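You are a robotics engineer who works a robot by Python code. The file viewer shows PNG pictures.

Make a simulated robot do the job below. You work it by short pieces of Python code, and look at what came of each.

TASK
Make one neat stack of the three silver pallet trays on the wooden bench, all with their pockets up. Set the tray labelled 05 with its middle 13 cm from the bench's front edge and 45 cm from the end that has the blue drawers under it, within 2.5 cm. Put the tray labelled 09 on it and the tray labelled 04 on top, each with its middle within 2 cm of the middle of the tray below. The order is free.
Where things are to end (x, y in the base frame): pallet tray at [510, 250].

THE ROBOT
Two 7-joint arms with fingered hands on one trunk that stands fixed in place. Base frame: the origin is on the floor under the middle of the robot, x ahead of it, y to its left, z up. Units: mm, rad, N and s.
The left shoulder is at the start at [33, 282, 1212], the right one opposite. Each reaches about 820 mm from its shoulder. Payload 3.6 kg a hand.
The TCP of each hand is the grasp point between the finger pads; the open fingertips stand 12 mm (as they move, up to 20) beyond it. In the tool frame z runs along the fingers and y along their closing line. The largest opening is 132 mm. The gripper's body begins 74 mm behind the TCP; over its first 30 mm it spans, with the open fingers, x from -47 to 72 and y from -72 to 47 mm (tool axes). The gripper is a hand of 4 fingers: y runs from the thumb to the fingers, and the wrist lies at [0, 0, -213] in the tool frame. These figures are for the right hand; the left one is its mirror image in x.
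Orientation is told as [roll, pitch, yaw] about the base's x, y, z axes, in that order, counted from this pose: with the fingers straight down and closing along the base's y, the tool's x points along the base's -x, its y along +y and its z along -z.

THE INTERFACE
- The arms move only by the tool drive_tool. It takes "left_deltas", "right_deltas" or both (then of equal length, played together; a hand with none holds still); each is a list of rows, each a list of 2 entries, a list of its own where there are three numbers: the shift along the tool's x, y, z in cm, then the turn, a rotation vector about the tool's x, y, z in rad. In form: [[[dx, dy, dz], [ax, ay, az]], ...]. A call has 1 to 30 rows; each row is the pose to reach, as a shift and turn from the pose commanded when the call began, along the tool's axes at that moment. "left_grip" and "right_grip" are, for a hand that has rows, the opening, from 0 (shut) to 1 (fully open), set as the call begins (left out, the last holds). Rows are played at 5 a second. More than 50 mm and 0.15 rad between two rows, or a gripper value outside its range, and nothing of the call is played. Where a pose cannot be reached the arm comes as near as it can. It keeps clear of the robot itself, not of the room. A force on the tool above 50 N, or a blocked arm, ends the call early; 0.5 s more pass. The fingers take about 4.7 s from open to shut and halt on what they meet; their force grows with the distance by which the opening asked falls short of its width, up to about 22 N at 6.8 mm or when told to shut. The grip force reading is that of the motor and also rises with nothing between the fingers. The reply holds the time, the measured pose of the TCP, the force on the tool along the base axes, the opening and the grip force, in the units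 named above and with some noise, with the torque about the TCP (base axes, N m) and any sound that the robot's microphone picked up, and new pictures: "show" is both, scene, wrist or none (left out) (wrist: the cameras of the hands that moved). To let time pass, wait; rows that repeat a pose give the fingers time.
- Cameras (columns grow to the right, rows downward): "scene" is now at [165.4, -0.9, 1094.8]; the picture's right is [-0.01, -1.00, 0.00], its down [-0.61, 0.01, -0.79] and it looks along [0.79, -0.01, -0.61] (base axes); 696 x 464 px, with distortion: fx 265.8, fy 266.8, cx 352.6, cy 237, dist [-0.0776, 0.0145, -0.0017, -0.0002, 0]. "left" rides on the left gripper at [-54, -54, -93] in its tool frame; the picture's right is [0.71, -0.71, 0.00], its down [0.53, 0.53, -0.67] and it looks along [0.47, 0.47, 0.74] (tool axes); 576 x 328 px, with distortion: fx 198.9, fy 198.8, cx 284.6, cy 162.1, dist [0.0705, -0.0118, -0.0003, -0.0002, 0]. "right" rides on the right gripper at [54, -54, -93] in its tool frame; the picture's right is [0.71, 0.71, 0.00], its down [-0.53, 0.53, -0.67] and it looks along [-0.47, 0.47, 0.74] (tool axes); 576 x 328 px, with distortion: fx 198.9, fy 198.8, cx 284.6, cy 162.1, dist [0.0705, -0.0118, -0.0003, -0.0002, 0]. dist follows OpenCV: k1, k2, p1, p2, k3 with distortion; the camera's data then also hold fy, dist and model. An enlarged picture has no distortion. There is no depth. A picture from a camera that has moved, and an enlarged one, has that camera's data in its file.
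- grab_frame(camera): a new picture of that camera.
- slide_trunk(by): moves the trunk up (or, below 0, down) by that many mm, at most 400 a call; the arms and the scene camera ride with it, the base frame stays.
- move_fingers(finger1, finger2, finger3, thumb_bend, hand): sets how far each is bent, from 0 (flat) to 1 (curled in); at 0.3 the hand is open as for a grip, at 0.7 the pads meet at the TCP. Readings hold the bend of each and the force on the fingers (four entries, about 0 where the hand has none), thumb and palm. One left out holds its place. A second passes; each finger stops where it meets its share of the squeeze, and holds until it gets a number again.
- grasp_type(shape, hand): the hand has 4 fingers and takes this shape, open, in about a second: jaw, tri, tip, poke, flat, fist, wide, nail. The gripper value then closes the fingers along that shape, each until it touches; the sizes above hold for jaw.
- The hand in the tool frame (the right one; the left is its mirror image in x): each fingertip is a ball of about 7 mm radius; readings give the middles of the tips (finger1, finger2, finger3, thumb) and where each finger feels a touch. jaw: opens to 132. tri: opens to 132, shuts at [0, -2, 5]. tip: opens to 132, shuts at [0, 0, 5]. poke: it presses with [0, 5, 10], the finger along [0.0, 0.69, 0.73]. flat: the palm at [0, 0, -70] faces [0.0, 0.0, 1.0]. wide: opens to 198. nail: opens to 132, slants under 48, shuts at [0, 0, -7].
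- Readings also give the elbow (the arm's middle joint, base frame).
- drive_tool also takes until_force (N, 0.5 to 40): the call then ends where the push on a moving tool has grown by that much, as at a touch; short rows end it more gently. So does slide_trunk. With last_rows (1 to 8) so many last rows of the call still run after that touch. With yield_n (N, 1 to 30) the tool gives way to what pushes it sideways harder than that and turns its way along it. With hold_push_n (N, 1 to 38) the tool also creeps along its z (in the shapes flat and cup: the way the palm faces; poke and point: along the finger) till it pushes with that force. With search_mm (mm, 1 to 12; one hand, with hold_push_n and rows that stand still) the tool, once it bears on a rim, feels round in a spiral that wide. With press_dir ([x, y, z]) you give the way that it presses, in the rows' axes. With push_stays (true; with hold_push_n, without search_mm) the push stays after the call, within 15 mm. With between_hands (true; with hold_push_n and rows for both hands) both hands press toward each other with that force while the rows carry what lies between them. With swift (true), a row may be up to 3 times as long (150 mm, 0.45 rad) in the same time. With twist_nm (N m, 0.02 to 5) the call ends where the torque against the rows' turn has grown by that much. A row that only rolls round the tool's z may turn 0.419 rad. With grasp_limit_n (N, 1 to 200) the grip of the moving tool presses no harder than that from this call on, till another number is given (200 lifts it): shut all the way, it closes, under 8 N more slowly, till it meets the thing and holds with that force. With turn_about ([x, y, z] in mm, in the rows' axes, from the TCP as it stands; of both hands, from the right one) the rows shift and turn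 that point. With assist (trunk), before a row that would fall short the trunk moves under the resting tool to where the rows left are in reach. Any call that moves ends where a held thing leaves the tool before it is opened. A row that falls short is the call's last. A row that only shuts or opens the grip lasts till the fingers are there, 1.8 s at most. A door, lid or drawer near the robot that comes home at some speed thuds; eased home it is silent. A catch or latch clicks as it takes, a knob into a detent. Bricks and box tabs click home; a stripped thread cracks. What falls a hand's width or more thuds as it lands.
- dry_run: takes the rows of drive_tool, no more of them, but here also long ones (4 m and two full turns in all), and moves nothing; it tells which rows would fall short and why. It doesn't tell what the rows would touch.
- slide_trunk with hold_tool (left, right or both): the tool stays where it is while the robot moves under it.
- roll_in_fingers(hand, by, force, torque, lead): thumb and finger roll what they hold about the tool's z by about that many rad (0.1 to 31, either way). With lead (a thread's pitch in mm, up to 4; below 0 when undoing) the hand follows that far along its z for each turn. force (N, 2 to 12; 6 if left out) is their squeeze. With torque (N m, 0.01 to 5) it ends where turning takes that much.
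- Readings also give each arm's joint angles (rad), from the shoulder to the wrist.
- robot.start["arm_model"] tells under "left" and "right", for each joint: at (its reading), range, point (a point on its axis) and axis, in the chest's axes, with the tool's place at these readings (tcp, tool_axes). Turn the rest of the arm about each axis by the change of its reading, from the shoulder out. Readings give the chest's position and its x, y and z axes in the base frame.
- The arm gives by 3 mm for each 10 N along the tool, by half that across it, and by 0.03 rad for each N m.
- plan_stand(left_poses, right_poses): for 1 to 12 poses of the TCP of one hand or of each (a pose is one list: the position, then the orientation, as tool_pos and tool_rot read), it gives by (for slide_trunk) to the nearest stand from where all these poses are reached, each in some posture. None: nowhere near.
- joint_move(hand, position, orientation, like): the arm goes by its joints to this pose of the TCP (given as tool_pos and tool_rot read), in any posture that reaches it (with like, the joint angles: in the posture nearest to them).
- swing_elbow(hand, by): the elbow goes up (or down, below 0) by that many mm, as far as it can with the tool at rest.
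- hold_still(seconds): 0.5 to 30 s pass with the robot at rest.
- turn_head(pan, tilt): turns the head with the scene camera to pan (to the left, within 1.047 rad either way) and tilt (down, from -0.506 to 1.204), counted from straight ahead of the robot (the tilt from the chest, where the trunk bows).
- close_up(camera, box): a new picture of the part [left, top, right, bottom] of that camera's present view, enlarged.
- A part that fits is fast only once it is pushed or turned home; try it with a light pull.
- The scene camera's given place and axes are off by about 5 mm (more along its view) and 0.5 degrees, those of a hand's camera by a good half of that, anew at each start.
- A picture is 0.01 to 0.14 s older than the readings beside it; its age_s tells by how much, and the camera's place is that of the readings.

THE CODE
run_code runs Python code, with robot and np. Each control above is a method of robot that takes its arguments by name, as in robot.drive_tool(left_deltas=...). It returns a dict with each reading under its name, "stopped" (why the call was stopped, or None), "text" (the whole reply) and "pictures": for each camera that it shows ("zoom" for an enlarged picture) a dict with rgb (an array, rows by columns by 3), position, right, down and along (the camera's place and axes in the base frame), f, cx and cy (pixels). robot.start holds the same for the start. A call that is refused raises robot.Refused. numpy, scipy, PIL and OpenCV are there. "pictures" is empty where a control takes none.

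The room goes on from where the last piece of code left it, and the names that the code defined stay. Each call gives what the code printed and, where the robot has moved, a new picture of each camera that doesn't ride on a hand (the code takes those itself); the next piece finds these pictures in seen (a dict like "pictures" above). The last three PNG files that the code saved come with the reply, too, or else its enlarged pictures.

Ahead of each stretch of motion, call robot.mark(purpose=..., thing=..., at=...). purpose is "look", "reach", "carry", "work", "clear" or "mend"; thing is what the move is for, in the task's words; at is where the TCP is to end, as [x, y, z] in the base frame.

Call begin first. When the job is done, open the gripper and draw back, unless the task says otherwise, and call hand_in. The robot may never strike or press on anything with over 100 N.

Request:
begin()

```text
The code runs in /workdir/runs/start0.
time: 0.0
left_tool_pos: [296.9, 393.5, 1128.4]
left_tool_rot: [0.0, -0.001, 0.0]
left_force: [0.1, 0.0, 0.0]
left_torque: [0.01, -0.01, 0.0]
left_opening: 132.0
left_grip_force: 0.1
left_shape: jaw
left_bend: [0.3, 0.3, 0.3, 0.3]
left_finger forces: [0.1, 0.0, 0.1, 0.0, 0.0, 0.1]
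left_fingertips: [[-73.1, -0.2, 5.2], [0.6, 73.1, 5.0], [72.8, 0.6, 4.8], [0.0, -72.4, 4.5]]
left_joint angles: [0.56, 1.667, -0.099, 2.241, -1.199, 1.817, -0.717]
left_elbow: [93.3, 586.4, 1263.1]
right_tool_pos: [288.6, 33.8, 1160.6]
right_tool_rot: [0.0, -0.001, 0.002]
right_force: [-0.2, -0.7, 0.0]
right_torque: [-0.02, 0.01, -0.01]
right_opening: 131.8
right_grip_force: 0.0
right_shape: jaw
right_bend: [0.3, 0.3, 0.3, 0.3]
right_finger forces: [0.0, 0.0, 0.1, 0.0, 0.1, 0.0]
right_fingertips: [[71.7, -0.4, 5.7], [-0.3, 71.9, 4.7], [-72.3, 0.1, 5.0], [0.2, -72.6, 4.7]]
right_joint angles: [1.831, 0.377, -1.045, 1.805, 1.88, -1.731, 0.293]
right_elbow: [341.8, -247.1, 1319.7]
trunk travel left (down, up): [-486.0, 190.0]
chest position: [3.6, 0.5, 1209.0]
chest axes: [[0.9999, -0.0004, -0.0133], [0.0004, 1.0, -0.0001], [0.0133, 0.0001, 0.9999]]
head pan, tilt: [-0.01, 0.661]
at 0 s; pictures: scene
```

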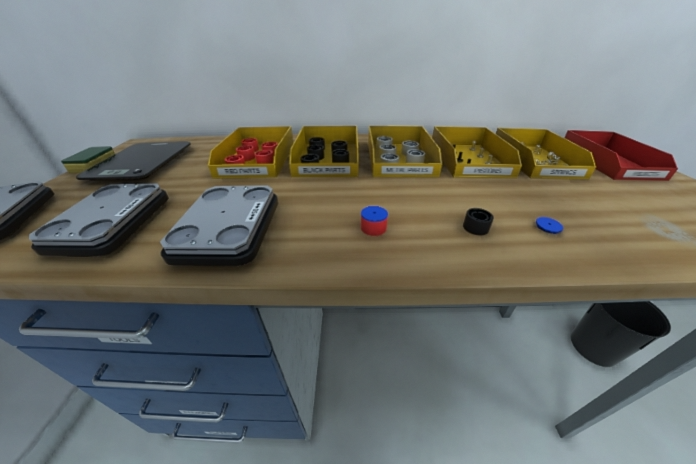

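```python
import json
s=robot.start
print({k:v for k,v in s.items() if k not in('pictures','text')})
p=s['pictures']['scene']
print({k:v for k,v in p.items() if k!='rgb'})
z1=robot.close_up(camera='scene',box=[150,170,290,275])
z2=robot.close_up(camera='scene',box=[20,170,180,275])
z3=robot.close_up(camera='scene',box=[0,130,200,263])
print({k:v for k,v in z1['pictures']['zoom'].items() if k!='rgb'}, z1['pictures']['zoom']['rgb'].shape)
```

```text
{'stopped': None, 'time': 0.0, 'left_tool_pos': [296.9, 393.5, 1128.4], 'left_tool_rot': [0.0, -0.001, 0.0], 'left_force': [0.1, 0.0, 0.0], 'left_torque': [0.01, -0.01, 0.0], 'left_opening': 132.0, 'left_grip_force': 0.1, 'left_shape': 'jaw', 'left_bend': [0.3, 0.3, 0.3, 0.3], 'left_finger forces': [0.1, 0.0, 0.1, 0.0, 0.0, 0.1], 'left_fingertips': [[-73.1, -0.2, 5.2], [0.6, 73.1, 5.0], [72.8, 0.6, 4.8], [0.0, -72.4, 4.5]], 'left_joint angles': [0.56, 1.667, -0.099, 2.241, -1.199, 1.817, -0.717], 'left_elbow': [93.3, 586.4, 1263.1], 'right_tool_pos': [288.6, 33.8, 1160.6], 'right_tool_rot': [0.0, -0.001, 0.002], 'right_force': [-0.2, -0.7, 0.0], 'right_torque': [-0.02, 0.01, -0.01], 'right_opening': 131.8, 'right_grip_force': 0.0, 'right_shape': 'jaw', 'right_bend': [0.3, 0.3, 0.3, 0.3], 'right_finger forces': [0.0, 0.0, 0.1, 0.0, 0.1, 0.0], 'right_fingertips': [[71.7, -0.4, 5.7], [-0.3, 71.9, 4.7], [-72.3, 0.1, 5.0], [0.2, -72.6, 4.7]], 'right_joint angles': [1.831, 0.377, -1.045, 1.805, 1.88, -1.731, 0.293], 'right_elbow': [341.8, -247.1, 1319.7], 'trunk travel left (down, up)': [-486.0, 190.0], 'chest position': [3.6, 0.5, 1209.0], 'chest axes': [[0.9999, -0.0004, -0.0133], [0.0004, 1.0, -0.0001], [0.0133, 0.0001, 0.9999]], 'head pan, tilt': [-0.01, 0.661], 'arm_model': {'left': {'at': [0.56095, 1.66696, -0.10001, 2.241, -1.19991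, 1.81671, -0.71716], 'range': [[-1.15192, 2.96706], [-0.40143, 2.56563], [-2.56563, 2.56563], [0.03491, 2.51327], [-2.86234, 2.86234], [-2.00713, 2.00713], [-3.00197, 3.00197]], 'point': [[19.1, 214.5, 1.5], [29.8, 281.6, 4.5], [39.9, 373.9, 16.2], [89.5, 584.9, 56.0], [166.6, 537.3, 89.7], [290.7, 394.1, 139.1], [291.5, 394.1, 84.1]], 'axis': [[0.0002, -0.9553, -0.2956], [0.8464, -0.1573, 0.5089], [-0.1076, -0.9862, -0.1258], [0.4345, 0.0671, -0.8982], [-0.634, 0.7311, -0.252], [0.7537, 0.6571, 0.0102], [-0.0134, -0.0001, 0.9999]], 'slides': [False, False, False, False, False, False, False], 'tcp': [293.6, 394.2, -73.8], 'tool_axes': [[-0.9999, 0.0002, -0.0134], [0.0002, 1.0, 0.0001], [0.0134, 0.0001, -0.9999]]}, 'right': {'at': [1.83033, 0.37664, -1.04528, 1.80519, 1.87989, -1.73137, 0.29252], 'range': [[-1.15192, 2.96706], [-0.40143, 2.56563], [-2.56563, 2.56563], [0.03491, 2.51327], [-2.86234, 2.86234], [-2.00713, 2.00713], [-3.00197, 3.00197]], 'point': [[19.1, -214.7, 1.5], [38.6, -275.2, 25.6], [128.7, -275.0, 50.7], [337.3, -246.1, 115.7], [337.7, -152.3, 139.2], [281.5, 32.8, 169.8], [282.3, 32.8, 114.8]], 'axis': [[-0.0002, -0.9554, 0.2955], [0.2573, -0.2856, -0.9232], [0.9635, 0.0025, 0.2678], [-0.2598, -0.2337, 0.937], [-0.2869, 0.9452, 0.1562], [0.9574, 0.2885, 0.0128], [0.0133, 0.0002, -0.9999]], 'slides': [False, False, False, False, False, False, False], 'tcp': [284.4, 32.8, -43.1], 'tool_axes': [[-0.9999, -0.0001, -0.0133], [-0.0001, 1.0, 0.0002], [0.0133, 0.0002, -0.9999]]}}}
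{'position': array([ 1.6540e+02, -9.0000e-01,  1.0948e+03]), 'right': array([-1.070e-02, -9.999e-01,  1.000e-04]), 'down': array([-0.6144,  0.0065, -0.789 ]), 'along': array([ 0.7889, -0.0085, -0.6144]), 'f': 265.8, 'cx': 352.6, 'cy': 237.0, 'fy': 266.8, 'dist': array([-0.0776,  0.0145, -0.0017, -0.0002,  0.    ]), 'model': 'radial', 'age_s': 0.039}
{'position': array([ 1.6540e+02, -9.0000e-01,  1.0948e+03]), 'right': array([-1.070e-02, -9.999e-01,  1.000e-04]), 'down': array([-0.6144,  0.0065, -0.789 ]), 'along': array([ 0.7889, -0.0085, -0.6144]), 'f': 1114.9, 'cx': 925.1, 'cy': 292.2, 'age_s': 0.039} (460, 696, 3)
at 0 s; pictures: 002_zoom.png, 003_zoom.png, 004_zoom.png
```

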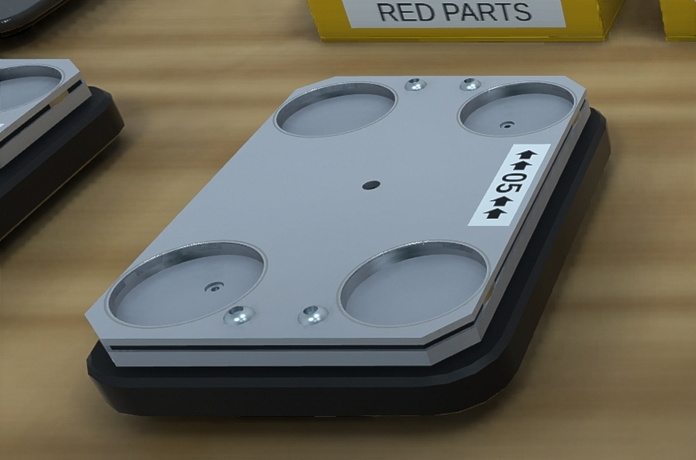

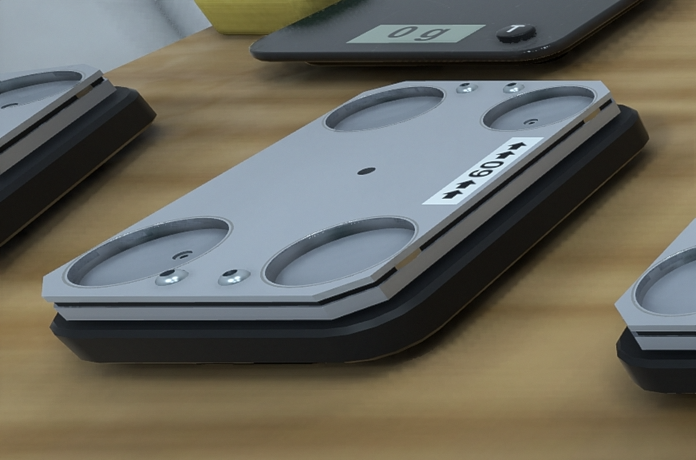

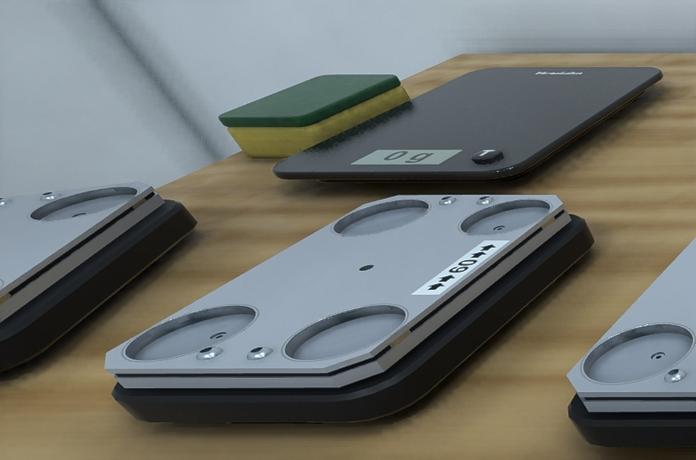

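```python
from PIL import Image
import cv2
def sv(p,n): Image.fromarray(p['rgb']).save(n)
S0=robot.grab_frame(camera='scene')['pictures']['scene']
robot.mark(purpose='look',thing='pallet trays',at=[296.9,393.5,1128.4])
r=robot.turn_head(pan=0.75,tilt=0.62)
print(r['text'])
S1=r['pictures']['scene']
L0=robot.grab_frame(camera='left')['pictures']['left']
R0=robot.grab_frame(camera='right')['pictures']['right']
sv(L0,'L0.png');sv(R0,'R0.png')
for p in (S1,L0,R0): print({k:v for k,v in p.items() if k!='rgb'})
```

```text
time: 1.5
left_tool_pos: [296.7, 393.6, 1128.2]
left_tool_rot: [0.0, 0.001, 0.0]
left_force: [0.3, 0.4, 0.3]
left_torque: [0.0, -0.02, 0.03]
left_opening: 132.0
left_grip_force: 0.1
left_shape: jaw
left_bend: [0.3, 0.3, 0.3, 0.3]
left_finger forces: [0.0, 0.0, 0.0, 0.1, 0.1, 0.0]
left_fingertips: [[-73.1, -0.2, 5.2], [0.6, 73.1, 5.0], [72.8, 0.6, 4.8], [0.0, -72.4, 4.5]]
left_joint angles: [0.559, 1.669, -0.099, 2.241, -1.199, 1.815, -0.717]
left_elbow: [93.3, 586.4, 1263.1]
right_tool_pos: [288.4, 33.9, 1160.4]
right_tool_rot: [0.0, 0.0, 0.002]
right_force: [0.3, -0.6, 0.5]
right_torque: [-0.02, 0.01, 0.02]
right_opening: 131.8
right_grip_force: 0.1
right_shape: jaw
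right_bend: [0.3, 0.3, 0.3, 0.3]
right_finger forces: [0.0, 0.0, 0.0, 0.1, 0.1, 0.1]
right_fingertips: [[71.7, -0.4, 5.7], [-0.3, 71.9, 4.7], [-72.3, 0.1, 5.0], [0.2, -72.6, 4.7]]
right_joint angles: [1.829, 0.375, -1.045, 1.805, 1.88, -1.731, 0.293]
right_elbow: [341.8, -247.1, 1319.7]
trunk travel left (down, up): [-486.0, 190.0]
chest position: [3.6, 0.5, 1209.0]
chest axes: [[0.9999, -0.0004, -0.0133], [0.0004, 1.0, -0.0001], [0.0133, 0.0001, 0.9999]]
head pan, tilt: [0.75, 0.621]
{'position': array([ 142.5,   61.9, 1098.4]), 'right': array([ 6.821e-01, -7.312e-01, -4.000e-04]), 'down': array([-0.4258, -0.3968, -0.8132]), 'along': array([ 0.5945,  0.5549, -0.582 ]), 'f': 265.8, 'cx': 352.6, 'cy': 237.0, 'fy': 266.8, 'dist': array([-0.0776,  0.0145, -0.0017, -0.0002,  0.    ]), 'model': 'radial', 'age_s': 0.021}
{'position': array([ 351.8,  340.9, 1222.1]), 'right': array([-0.7078, -0.7064,  0.0017]), 'down': array([-0.5244,  0.5271,  0.6687]), 'along': array([-0.4733,  0.4724, -0.7435]), 'f': 198.9, 'cx': 284.6, 'cy': 162.1, 'fy': 198.8, 'dist': array([ 0.0705, -0.0118, -0.0003, -0.0002,  0.    ]), 'model': 'radial', 'age_s': 0.022}
{'position': array([ 234.8,  -22.6, 1252.8]), 'right': array([-7.067e-01,  7.075e-01,  6.000e-04]), 'down': array([0.5271, 0.526 , 0.6674]), 'along': array([ 0.4719,  0.472 , -0.7446]), 'f': 198.9, 'cx': 284.6, 'cy': 162.1, 'fy': 198.8, 'dist': array([ 0.0705, -0.0118, -0.0003, -0.0002,  0.    ]), 'model': 'radial', 'age_s': 0.043}
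at 2 s; pictures: scene, L0.png, R0.png
```

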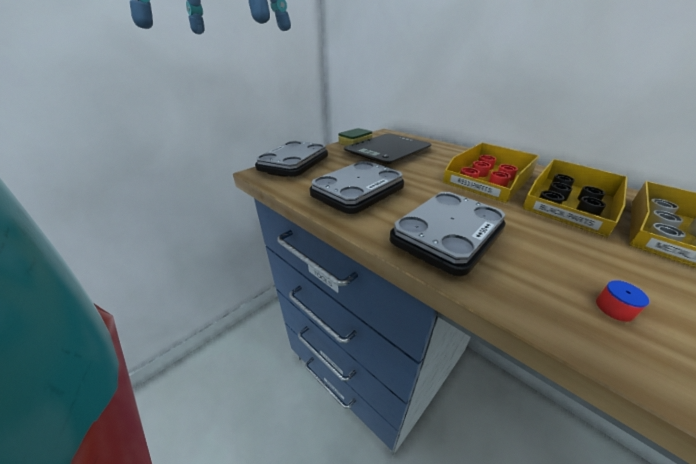

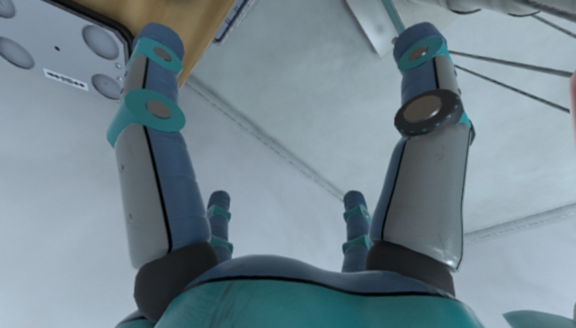

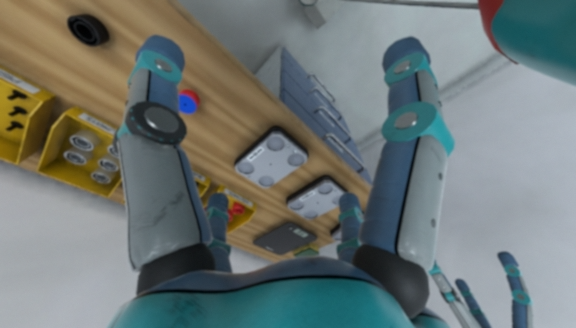

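```python
Z={}
def zoom(name,cam,box):
    p=robot.close_up(camera=cam,box=box)['pictures']['zoom']; Z[name]=p; return p
Z['a05']=z1['pictures']['zoom'];Z['a09']=z2['pictures']['zoom'];Z['a04']=z3['pictures']['zoom']
zoom('b05','scene',[380,180,520,285]);zoom('b09','scene',[300,150,410,223]);zoom('b04','scene',[225,122,335,195])
```

```text
at 2 s; pictures: 010_zoom.png, 011_zoom.png, 012_zoom.png
```

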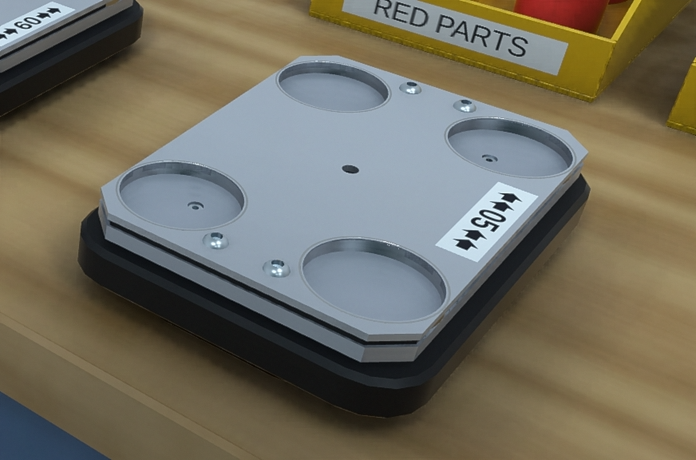

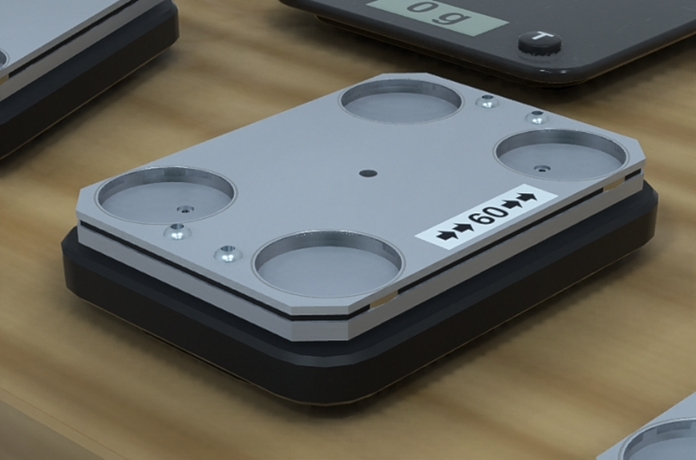

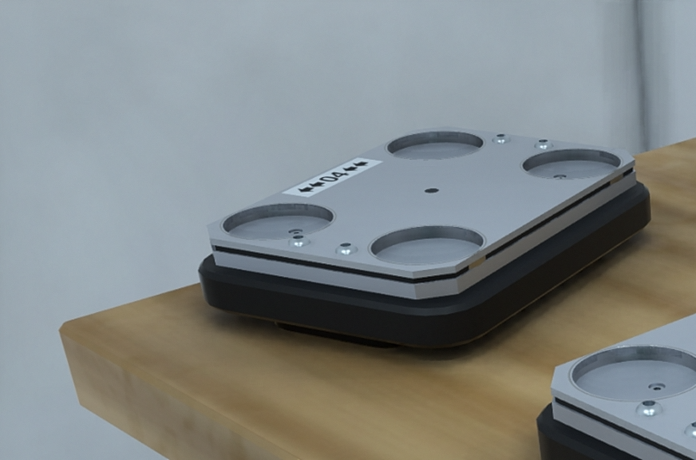

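```python
zoom('r05','right',[215,115,335,195]);zoom('r09','right',[270,165,370,230]);zoom('l','left',[0,0,190,110])
for n in ('r05','r09','l'): print(n,Z[n]['rgb'].shape,{k:v for k,v in Z[n].items() if k!='rgb'})
```

```text
r05 (326, 576, 3) {'position': array([ 234.8,  -22.6, 1252.8]), 'right': array([-7.067e-01,  7.075e-01,  6.000e-04]), 'down': array([0.5271, 0.526 , 0.6674]), 'along': array([ 0.4719,  0.472 , -0.7446]), 'f': 814.2, 'cx': 326.3, 'cy': 191.9, 'age_s': 0.043}
r09 (326, 576, 3) {'position': array([ 234.8,  -22.6, 1252.8]), 'right': array([-7.067e-01,  7.075e-01,  6.000e-04]), 'down': array([0.5271, 0.526 , 0.6674]), 'along': array([ 0.4719,  0.472 , -0.7446]), 'f': 1006.6, 'cx': 111.4, 'cy': -14.8, 'age_s': 0.043}
l (326, 576, 3) {'position': array([ 351.8,  340.9, 1222.1]), 'right': array([-0.7078, -0.7064,  0.0017]), 'down': array([-0.5244,  0.5271,  0.6687]), 'along': array([-0.4733,  0.4724, -0.7435]), 'f': 608.6, 'cx': 825.4, 'cy': 472.5, 'age_s': 0.022}
at 2 s; pictures: 013_zoom.png, 014_zoom.png, 015_zoom.png
```

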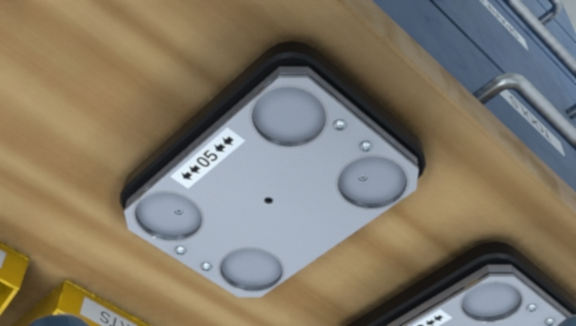

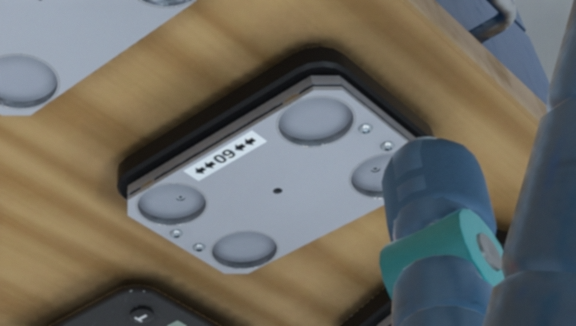

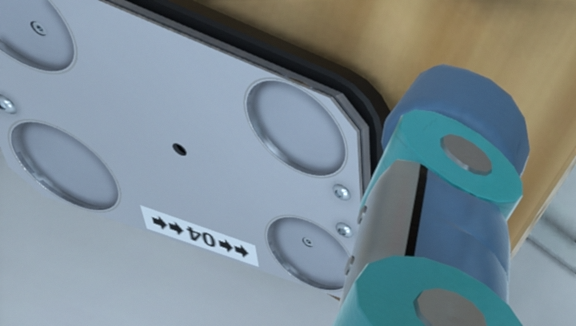

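```python
np.set_printoptions(precision=1,suppress=True,linewidth=160)
def ray(p,u,v):
    if 'dist' in p:
        K=np.array([[p['f'],0,p['cx']],[0,p['fy'],p['cy']],[0,0,1.]])
        x,y=cv2.undistortPoints(np.array([[[u,v]]],float),K,np.array(p['dist'],float))[0,0]
    else: x=(u-p['cx'])/p['f'];y=(v-p['cy'])/p['f']
    d=np.array(p['along'])+x*np.array(p['right'])+y*np.array(p['down'])
    return np.array(p['position'],float),d/np.linalg.norm(d)
def tri(obs):
    A=np.zeros((3,3));b=np.zeros(3);rs=[]
    for p,u,v in obs:
        o,d=ray(Z[p] if isinstance(p,str) else p,u,v);M=np.eye(3)-np.outer(d,d);A+=M;b+=M@o;rs.append((o,M))
    X=np.linalg.solve(A,b)
    return X,np.array([np.linalg.norm(M@(X-o)) for o,M in rs])
def onz(p,u,v,z):
    o,d=ray(Z[p] if isinstance(p,str) else p,u,v);return o+d*(z-o[2])/d[2]
print('05 hole',tri([('a05',371,185),('b05',350.5,169.5),('r05',268.5,200.5)]))
print('05 hole ab',tri([('a05',371,185),('b05',350.5,169.5)]))
print('09 hole',tri([('a09',366,171.5),('b09',368.5,173.5),('r09',277.5,190.5)]))
print('04 hole',tri([('b04',432,190.5),('l',179.5,149.5)]))
print('05 screws',tri([('a05',238,311),('b05',216,237),('r05',365.5,146)]),tri([('a05',311,310),('b05',277,264),('r05',339.5,125)]))
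print(tri([('a05',415,81),('b05',411,85),('r05',206,267)]),tri([('a05',469,81),('b05',465,102),('r05',180.5,250.5)]))
print('04 screws',tri([('b04',298,238),('l',344,230)]),tri([('b04',346,245),('l',341,192)]))
```

```text
05 hole (array([493.8, 185.7, 889.2]), array([1.5, 2.3, 2.1]))
05 hole ab (array([478.3, 177.9, 898. ]), array([0.6, 0.6]))
09 hole (array([510.6, 392.4, 889.1]), array([2. , 1.8, 0.8]))
04 hole (array([521.9, 624.8, 888.9]), array([2.2, 2.2]))
05 screws (array([423.1, 196.9, 890.4]), array([1.6, 1.7, 1.1])) (array([422.8, 175.4, 890.8]), array([1.6, 1.8, 1.3]))
(array([563.2, 194.4, 892.8]), array([1.1, 1.7, 1.9])) (array([562.2, 173. , 893.4]), array([1.2, 1.7, 1.8]))
04 screws (array([449.4, 608.4, 891.5]), array([1.3, 1.3])) (array([457. , 588.4, 891.7]), array([1.5, 1.5]))
at 2 s; pictures: none, as the robot has not moved
```

```python
def proj(p,P):
    P=np.asarray(P,float);d=P-np.array(p['position'])
    x=d@np.array(p['right']);y=d@np.array(p['down']);z=d@np.array(p['along'])
    z=np.where(z>1e-3,z,1e-3)
    x=x/z;y=y/z
    if 'dist' in p:
        k1,k2,p1,p2,k3=p['dist'];r2=x*x+y*y;k=1+k1*r2+k2*r2**2
        x,y=x*k+2*p1*x*y+p2*(r2+2*x*x),y*k+p1*(r2+2*y*y)+2*p2*x*y
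        return np.stack([p['f']*x+p['cx'],p['fy']*y+p['cy']],-1)
    return np.stack([p['f']*x+p['cx'],p['f']*y+p['cy']],-1)
def ortho(p,c,z,half=130,s=3,grid=20):
    if isinstance(p,str):p=Z[p]
    n=int(2*half*s)
    jj,ii=np.meshgrid(np.arange(n),np.arange(n))
    X=c[0]+half-ii/s;Y=c[1]+half-jj/s
    uv=proj(p,np.stack([X,Y,np.full_like(X,z)],-1)).astype(np.float32)
    im=cv2.remap(np.ascontiguousarray(p['rgb']),uv[...,0],uv[...,1],cv2.INTER_CUBIC)
    ov=im.copy()
    for x in range(int((c[0]-half)//grid+1)*grid,int(c[0]+half),grid):
        i=int(round((c[0]+half-x)*s));cv2.line(ov,(0,i),(n,i),(0,255,0),1);cv2.putText(im,str(x),(2,i-2),0,0.4,(255,255,0),1);cv2.putText(ov,str(x),(2,i-2),0,0.4,(255,255,0),1)
    for y in range(int((c[1]-half)//grid+1)*grid,int(c[1]+half),grid):
        j=int(round((c[1]+half-y)*s));cv2.line(ov,(j,0),(j,n),(0,255,0),1);cv2.putText(im,str(y),(j+2,12),0,0.4,(255,255,0),1);cv2.putText(ov,str(y),(j+2,12),0,0.4,(255,255,0),1)
    return cv2.addWeighted(im,.75,ov,.25,0)
Image.fromarray(np.hstack([ortho(n,(494,186),889,120,2.5) for n in('b05','r05')])).save('o1.png')
Image.fromarray(np.hstack([ortho(n,(510,392),889,120,2.5) for n in('b09','r09')])).save('o2.png')
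Image.fromarray(np.hstack([ortho(n,(522,625),889,120,2.5) for n in('b04','l')])).save('o3.png')
```

```text
at 2 s; pictures: o1.png, o2.png, o3.png
```

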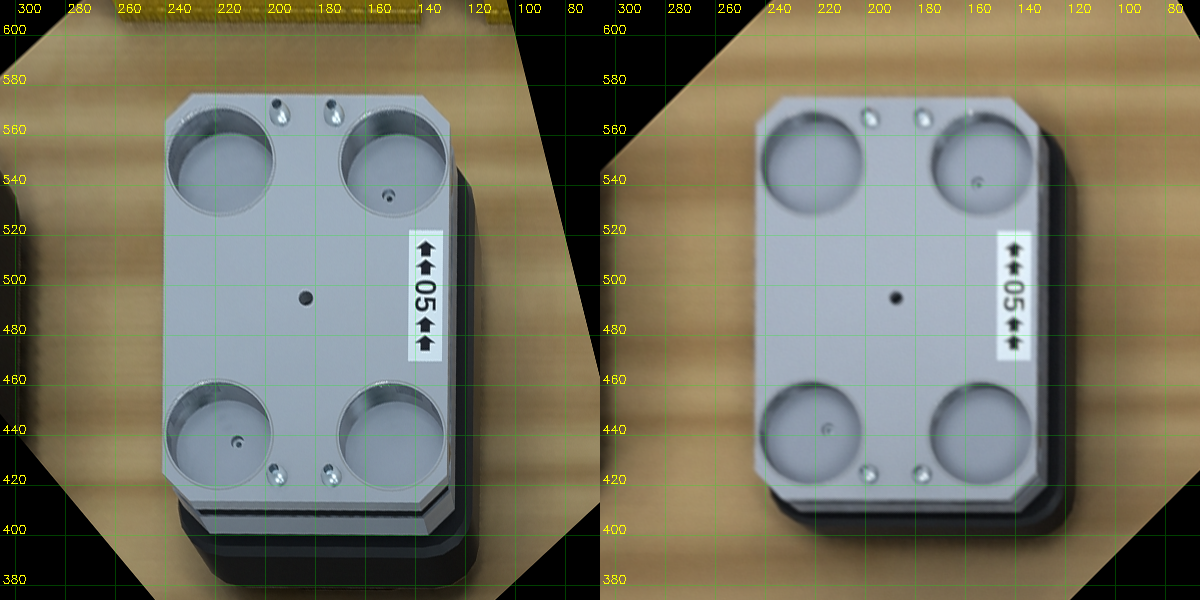

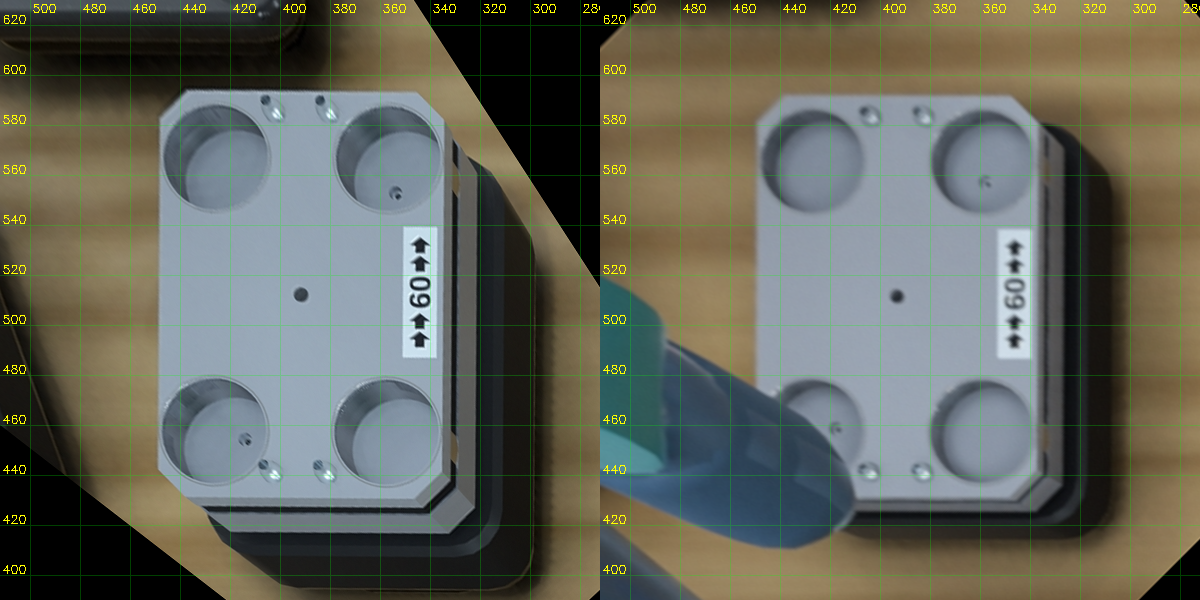

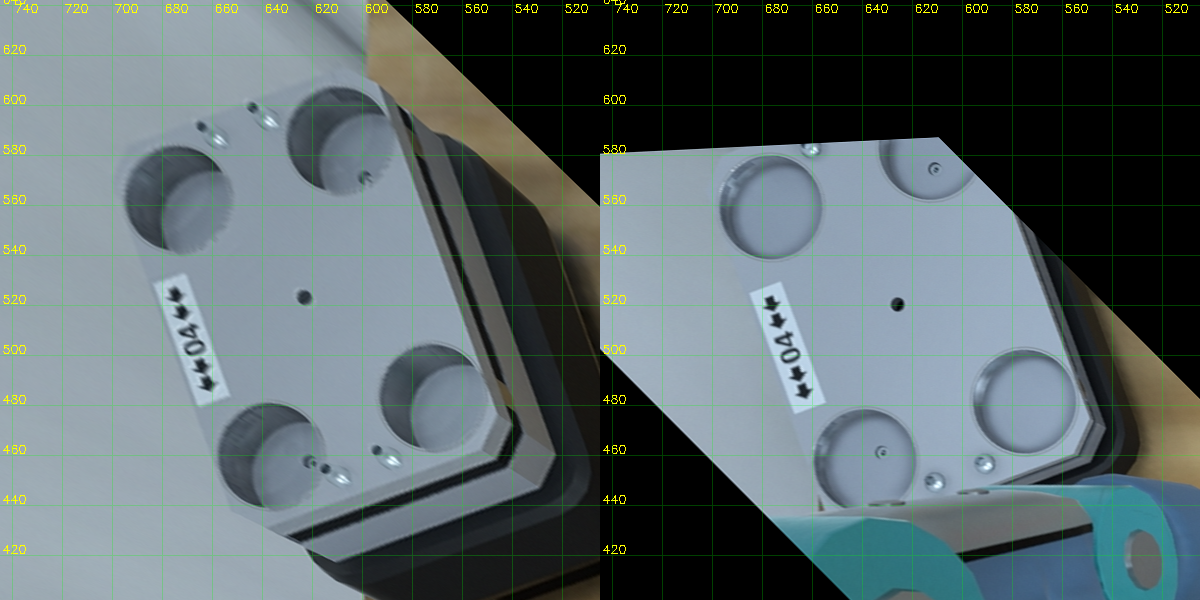

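```python
for z in (845,850,855,860): print(z,onz('b04',61,325,z),onz(S1,500,340,z),onz(S0,350,290,z))
def vert(p,u,v,xy):
    o,d=ray(Z[p] if isinstance(p,str) else p,u,v);t=(np.array(xy)-o[:2])@d[:2]/(d[:2]@d[:2]);return o+t*d
c=onz('b09',293,307,889);print(c)
for v in (315,321,342):print(vert('b09',293,v,c[:2]))
zoom('c1','scene',[435,235,495,275+0]);zoom('c2','scene',[250,155,304,191]);zoom('c3','scene',[382,215,442,255])
```

```text
845 [395.2 710.2 845. ] [370.1  54.9 845. ] [381.1  -0.1 845. ]
850 [390.2 697.4 850. ] [365.6  55.  850. ] [376.8  -0.1 850. ]
855 [385.2 684.6 855. ] [361.1  55.1 855. ] [372.5  -0.1 855. ]
860 [380.2 671.8 860. ] [356.6  55.3 860. ] [368.2  -0.1 860. ]
[430.8 345.6 889. ]
[430.7 345.6 886.6]
[430.7 345.7 884.7]
[430.7 345.7 878.3]
at 2 s; pictures: 016_zoom.png, 017_zoom.png, 018_zoom.png
```

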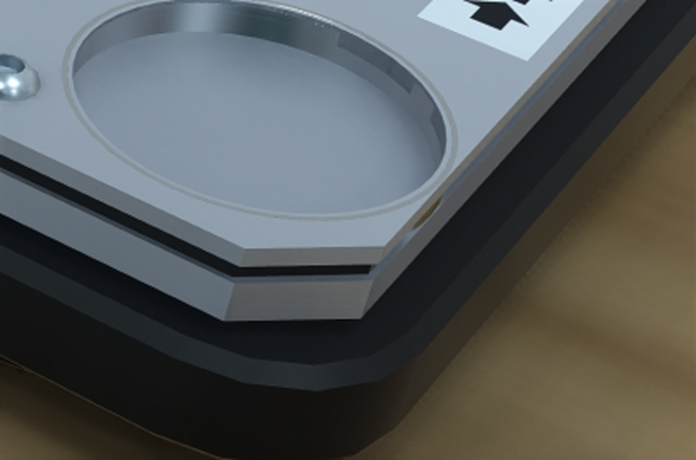

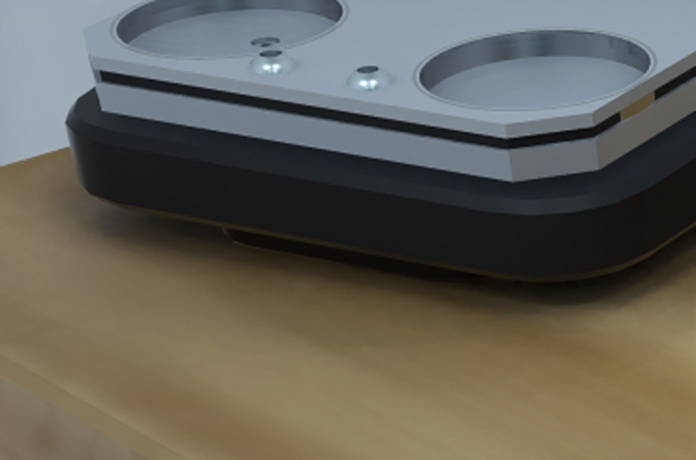

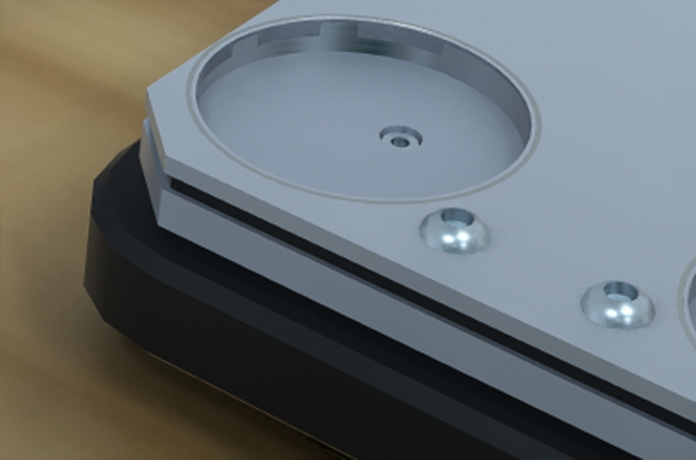

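```python
def rrect(a,b,r,n=6):
    P=[]
    for sx,sy,t0 in((1,1,0),(-1,1,90),(-1,-1,180),(1,-1,270)):
        for t in np.radians(np.linspace(t0,t0+90,n)):P.append([sx*(a-r)+r*np.cos(t),sy*(b-r)+r*np.sin(t)])
    return np.array(P)
def Rz(t):return np.array([[np.cos(t),-np.sin(t),0],[np.sin(t),np.cos(t),0],[0,0,1]])
def overlay(n,hole,yaw,shapes,zt=889):
    p=Z[n];im=(255*(p['rgb']/255.)**0.55).astype(np.uint8).copy();c=onz(p,*hole,zt)
    for P,z,col in shapes:
        Q=np.c_[P,np.zeros(len(P))]@Rz(yaw).T+[c[0],c[1],z]
        cv2.polylines(im,[np.round(proj(p,Q)*16).astype(np.int32)],True,col,1,cv2.LINE_AA,4)
    return im
sh=[(rrect(81,57,11,2),889,(255,0,0)),(rrect(86,62,20),872,(0,255,0)),(rrect(86,62,20),858,(0,255,255))]
Image.fromarray(np.hstack([overlay('a05',(371,185),-0.008,sh),overlay('b05',(350.5,169.5),-0.008,sh)])).save('o1.png')
Image.fromarray(np.hstack([overlay('b09',(368.5,173.5),-0.005,sh),overlay('b04',(432,190.5),0.358,sh)])).save('o2.png')
Image.fromarray(np.hstack([overlay('r05',(268.5,200.5),-0.005,sh),overlay('l',(179.5,149.5),0.358,sh)])).save('o3.png')
```

```text
at 2 s; pictures: o1.png, o2.png, o3.png
```

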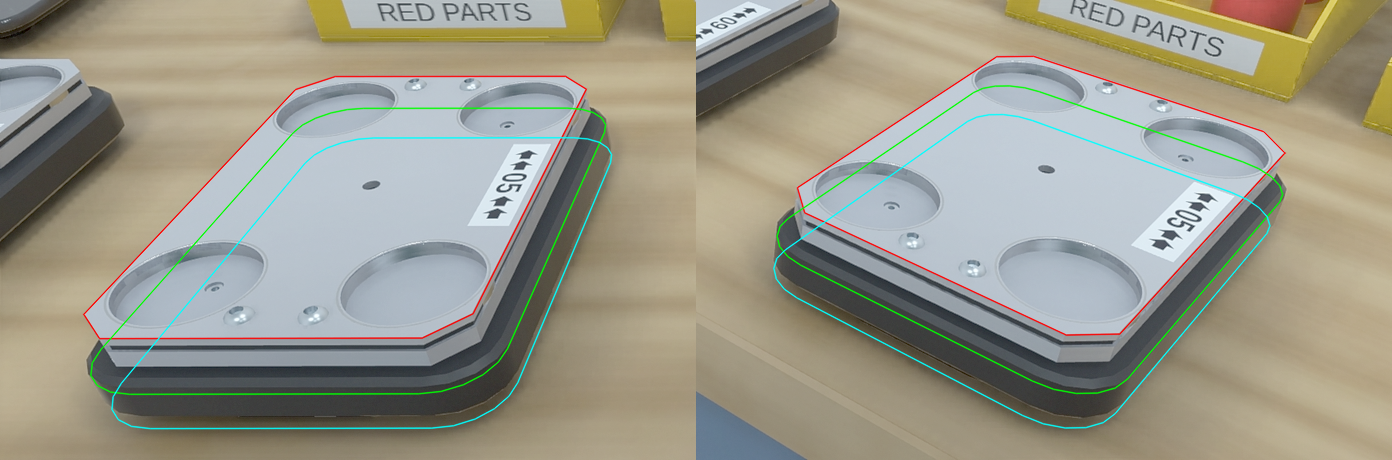

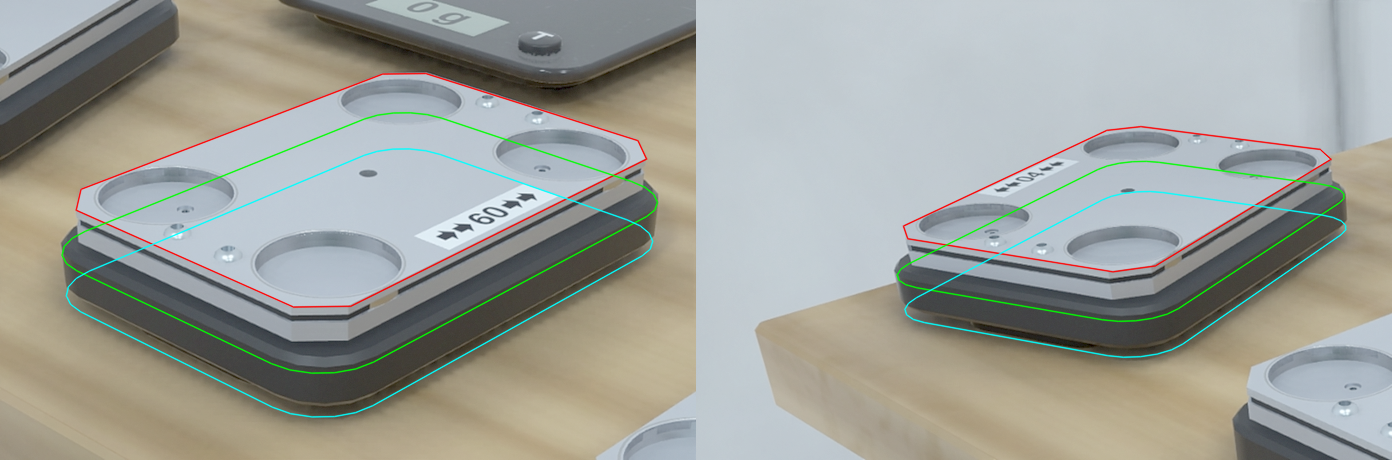

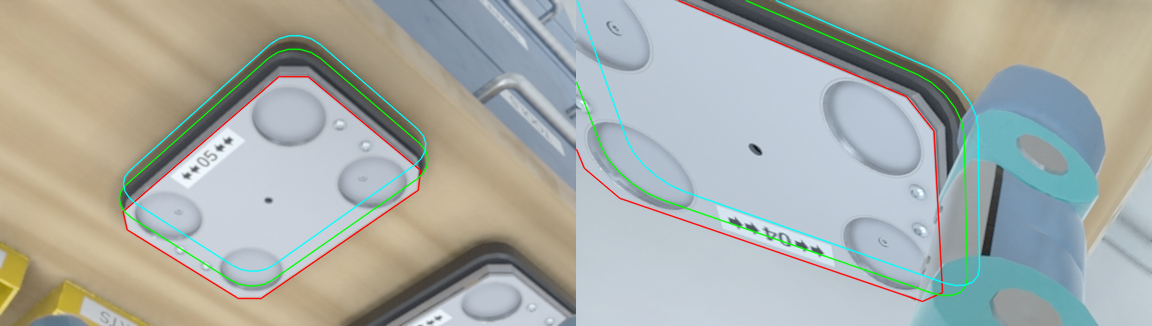

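```python
zoom('f1','scene',[110,0,310,80]);zoom('f2','right',[420,230,576,328])
```

```text
at 2 s; pictures: 019_zoom.png, 020_zoom.png
```

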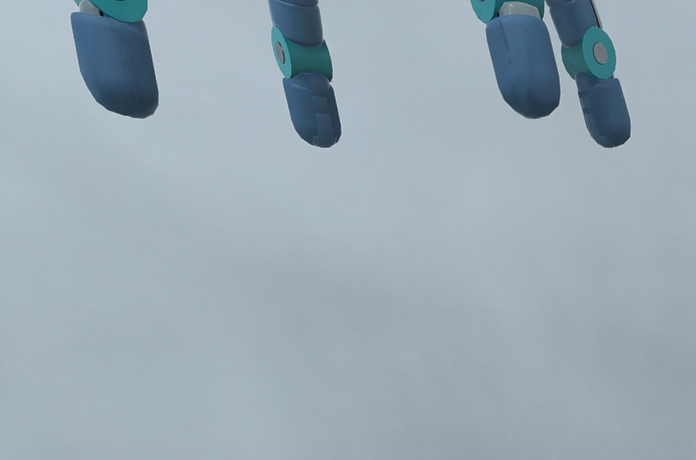

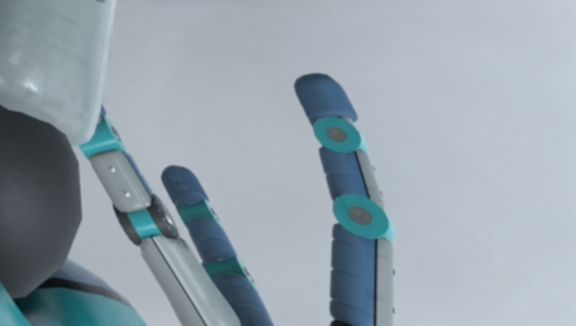

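```python
def onplane(p,u,v,ax,val):
    o,d=ray(Z[p] if isinstance(p,str) else p,u,v);return o+d*(val-o[ax])/d[ax]
T=np.array([296.8,393.5,1128.3])
for u,v,y in((316,93,393.5),(336,135,386),(360,215,385)):print(onplane('f2',u,v,1,y)-T)
print('scene: ',onplane('f1',607,125,1,393.5)-T,onplane('f1',601,52,1,386)-T)
print('scene f2:',onplane('f1',317,124,0,296.8)-T,onplane('f1',279,52,0,289.5)-T)
poses=[[494,186,875,0,0,0],[510,250,875,0,0,0],[511,392,875,0,0,0],[522,625,875,0,0,0.358],[510,250,1000,0,0,0]]
print(robot.plan_stand(left_poses=poses)['text'])
from scipy.spatial.transform import Rotation as Ro
R0m=np.diag([-1.,1,-1])
def Rof(rpy):return Ro.from_euler('xyz',rpy).as_matrix()@R0m
cmdP=np.array([296.8,393.5,1128.3]);cmdR=Rof([0,0,0])
def rows_of(ps):
    return [[list(map(float,cmdR.T@(np.array(p)-cmdP)/10)),list(map(float,Ro.from_matrix(cmdR.T@R).as_rotvec()))] for p,R in ps]
for yaw in(0,np.pi/2,-np.pi/2):
    ps=[([494,186,960],0),([494,186,872],0),([510,250,890],0),([510,250,950],0),([511,392,950],0),([511,392,872],0),([510,250,960],0),([522,625,960],.358),([522,625,872],.358),([522,625,980],.358),([510,250,980],0),([510,250,1050],0)]
    print(yaw,robot.dry_run(left_deltas=rows_of([(p,Rof([0,0,y+yaw])) for p,y in ps]))['text'])
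```

```text
[-68.4   0.   -4. ]
[-64.9  -7.5  14. ]
[-55.3  -8.5  40.3]
scene:  [79.3  0.  -0.4] [75.3 -7.5 18.6]
scene f2: [ 0.  62.  -1.2] [-7.3 58.2 16.7]
by: None
0 left hand would fall short: row 9 (row 9: the arm is stretched; short by 12.0 mm and 0.0 rad; another posture of the arm reaches the last pose; with assist the robot looks for a place from which the rows are in reach)
left fingertips at the last pose, as now bent (base frame): [[582.0, 251.0, 1047.0], [509.0, 324.0, 1047.0], [436.0, 251.0, 1047.0], [509.0, 178.0, 1047.0]]
1.5707963267948966 left hand would fall short: row 9 (row 9: the arm is stretched; short by 22.0 mm and 0.0 rad; another posture of the arm reaches the last pose; with assist the robot looks for a place from which the rows are in reach)
left fingertips at the last pose, as now bent (base frame): [[509.0, 324.0, 1047.0], [436.0, 251.0, 1047.0], [509.0, 178.0, 1047.0], [582.0, 251.0, 1047.0]]
-1.5707963267948966 left hand would fall short: row 8, 9, 10 (row 8: joint 7 at its end (1 is at the shoulder); short by 22.0 mm and 0.017 rad; another posture of the arm reaches the last pose; with assist the robot looks for a place from which the rows are in reach)
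left fingertips at the last pose, as now bent (base frame): [[509.0, 178.0, 1047.0], [582.0, 251.0, 1047.0], [509.0, 324.0, 1047.0], [436.0, 251.0, 1047.0]]
at 2 s; pictures: scene
```

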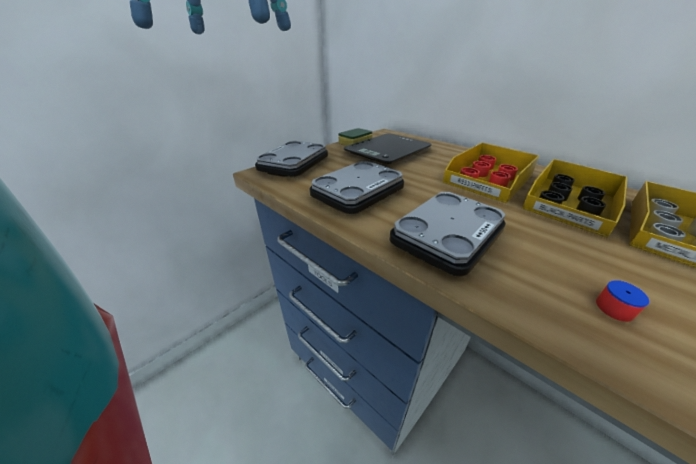

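```python
am=s['arm_model']['left'];pt=np.array(am['point'])
print(np.linalg.norm(pt[3]-pt[1]),np.linalg.norm(pt[5]-pt[3]))
for yaw in(0.358,0.358+np.pi/2,0.358-np.pi/2):
  for lean in(0,0.03,0.06,0.1,0.15):
    ax=np.array([np.sin(0.61),-np.cos(0.61),0])
    R=Ro.from_rotvec(ax*lean).as_matrix()@Rof([0,0,yaw])
    rpy=Ro.from_matrix(R@R0m).as_euler('xyz')
    r=robot.plan_stand(left_poses=[[522,625,872,*map(float,rpy)]])
    print(round(yaw,2),lean,np.round(R[:,2],3).tolist(),r['text'])
print(robot.dry_run(left_deltas=rows_of([([522,625,960],Rof([0,0,.358])),([522,625,872],Rof([0,0,.358]))]))['text'])
for z in(1000,960,940,920,900):print(z,robot.dry_run(left_deltas=rows_of([([522,625,z],Rof([0,0,.358]))]))['text'])
```

```text
313.3803280360782 289.46794295741967
0.36 0 [0.0, 0.0, -1.0] by: None
0.36 0.03 [0.025, 0.017, -1.0] by: None
0.36 0.06 [0.049, 0.034, -0.998] by: None
0.36 0.1 [0.082, 0.057, -0.995] by: -200.0
0.36 0.15 [0.122, 0.086, -0.989] by: -200.0
1.93 0 [0.0, 0.0, -1.0] by: None
1.93 0.03 [0.025, 0.017, -1.0] by: None
1.93 0.06 [0.049, 0.034, -0.998] by: None
1.93 0.1 [0.082, 0.057, -0.995] by: -200.0
1.93 0.15 [0.122, 0.086, -0.989] by: -200.0
-1.21 0 [0.0, 0.0, -1.0] by: None
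-1.21 0.03 [0.025, 0.017, -1.0] by: None
-1.21 0.06 [0.049, 0.034, -0.998] by: None
-1.21 0.1 [0.082, 0.057, -0.995] by: -200.0
-1.21 0.15 [0.122, 0.086, -0.989] by: -200.0
left hand would fall short: row 2 (row 2: the arm is stretched; short by 12.0 mm and 0.0 rad; the last pose is in reach with the trunk moved by -50.0 mm; with assist the robot looks for a place from which the rows are in reach)
left fingertips at the last pose, as now bent (base frame): [[590.0, 651.0, 869.0], [496.0, 694.0, 869.0], [453.0, 600.0, 869.0], [547.0, 557.0, 869.0]]
1000 every row is in reach
left fingertips at the last pose, as now bent (base frame): [[590.0, 651.0, 997.0], [496.0, 694.0, 997.0], [453.0, 600.0, 997.0], [547.0, 557.0, 997.0]]
960 every row is in reach
left fingertips at the last pose, as now bent (base frame): [[590.0, 651.0, 957.0], [496.0, 694.0, 957.0], [453.0, 600.0, 957.0], [547.0, 557.0, 957.0]]
940 every row is in reach
left fingertips at the last pose, as now bent (base frame): [[590.0, 651.0, 937.0], [496.0, 694.0, 937.0], [453.0, 600.0, 937.0], [547.0, 557.0, 937.0]]
920 every row is in reach
left fingertips at the last pose, as now bent (base frame): [[590.0, 651.0, 917.0], [496.0, 694.0, 917.0], [453.0, 600.0, 917.0], [547.0, 557.0, 917.0]]
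900 every row is in reach
left fingertips at the last pose, as now bent (base frame): [[590.0, 651.0, 897.0], [496.0, 694.0, 897.0], [453.0, 600.0, 897.0], [547.0, 557.0, 897.0]]
at 2 s; pictures: scene
```

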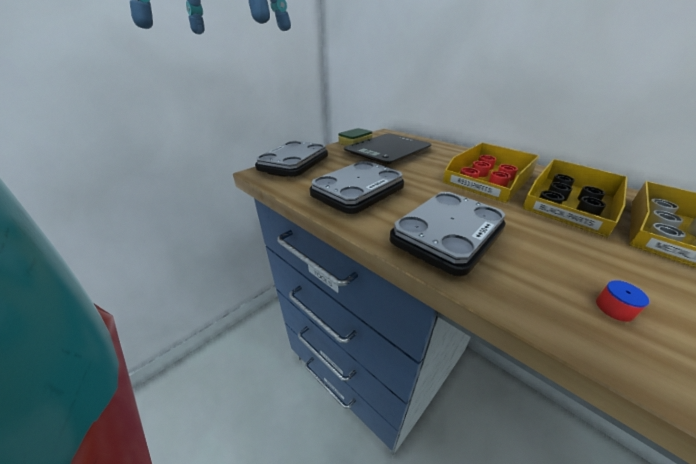

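```python
from scipy.interpolate import PchipInterpolator
def brief(r):
    print('stopped:',r['stopped'])
    print('\n'.join(l for l in r['text'].split('\n') if not l.startswith(('right_','chest axes','head'))))
def path(wps,step=40,minrows=3,blend=0):
    # wps: [(pos,R)] ; smooth, eased path from the commanded pose
    P=np.array([cmdP]+[np.array(w[0],float) for w in wps]);V=np.array([np.zeros(3)]+[Ro.from_matrix(cmdR.T@w[1]).as_rotvec() for w in wps])
    d=np.r_[0,np.cumsum(np.maximum(np.linalg.norm(np.diff(P,axis=0),axis=1),np.maximum(1e-3,300*np.linalg.norm(np.diff(V,axis=0),axis=1))))]
    f=PchipInterpolator(d,np.c_[P,V]);ss=np.linspace(0,d[-1],400);Q=f(ss)
    L=np.r_[0,np.cumsum(np.maximum(np.linalg.norm(np.diff(Q[:,:3],axis=0),axis=1),300*np.linalg.norm(np.diff(Q[:,3:],axis=0),axis=1))+1e-9)]
    n=min(30,max(minrows,int(np.ceil(L[-1]*1.5/step))));t=np.arange(1,n+1)/n;e=3*t*t-2*t**3
    Q=f(np.interp(e*L[-1],L,ss))
    return [(q[:3],cmdR@Ro.from_rotvec(q[3:]).as_matrix()) for q in Q]
def go(wps,step=40,minrows=3,hold=0,**kw):
    global cmdP,cmdR,last
    ps=path(wps,step,minrows);ps=ps+[ps[-1]]*hold
    r=robot.drive_tool(left_deltas=rows_of(ps),**kw);last=r
    if r['stopped']: cmdP=np.array(r['left_tool_pos']);cmdR=Rof(r['left_tool_rot'])
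    else: cmdP,cmdR=ps[-1]
    brief(r);return r
robot.mark(purpose='reach',thing='pallet tray labelled 05',at=[494,186,874])
r=robot.grasp_type(shape='tip',hand='left');print(r['left_fingertips'],r['left_bend'])
Rg=Rof([0,0,-0.005])
r=go([([470,215,985],Rg),([494,186.5,930],Rg)],step=45,show='wrist')
W=r['pictures']['left'];sv(W,'W.png')
zoom('g1','scene',[360,110,560,285]);zoom('g2','right',[195,115,355,215])
```

```text
[[-93.0, 0.0, -7.4], [0.6, 73.1, 5.0], [93.4, 0.4, -7.2], [0.0, -72.4, 4.5]] [0.09, 0.3, 0.09, 0.22]
stopped: None
time: 5.9
left_tool_pos: [494.4, 187.9, 932.7]
left_tool_rot: [0.0, 0.001, 0.0]
left_force: [0.0, -0.5, 0.6]
left_torque: [-0.02, 0.0, 0.01]
left_opening: 131.8
left_grip_force: 0.0
left_shape: tip
left_bend: [0.05, 0.3, 0.05, 0.3]
left_finger forces: [0.0, 0.0, 0.0, 0.0, 0.0, 0.0]
left_fingertips: [[-95.6, -0.4, -10.6], [0.6, 73.1, 5.0], [96.1, 0.2, -10.7], [0.0, -72.4, 4.5]]
left_joint angles: [1.124, 0.723, -1.054, 1.552, -1.84, 1.604, -0.585]
left_elbow: [310.9, 415.2, 1146.1]
left joints allow a turn about the tool's z of: [2.443, -3.665]
trunk travel left (down, up): [-486.0, 190.0]
chest position: [4.4, -0.0, 1214.3]
at 6 s; pictures: scene, W.png
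```

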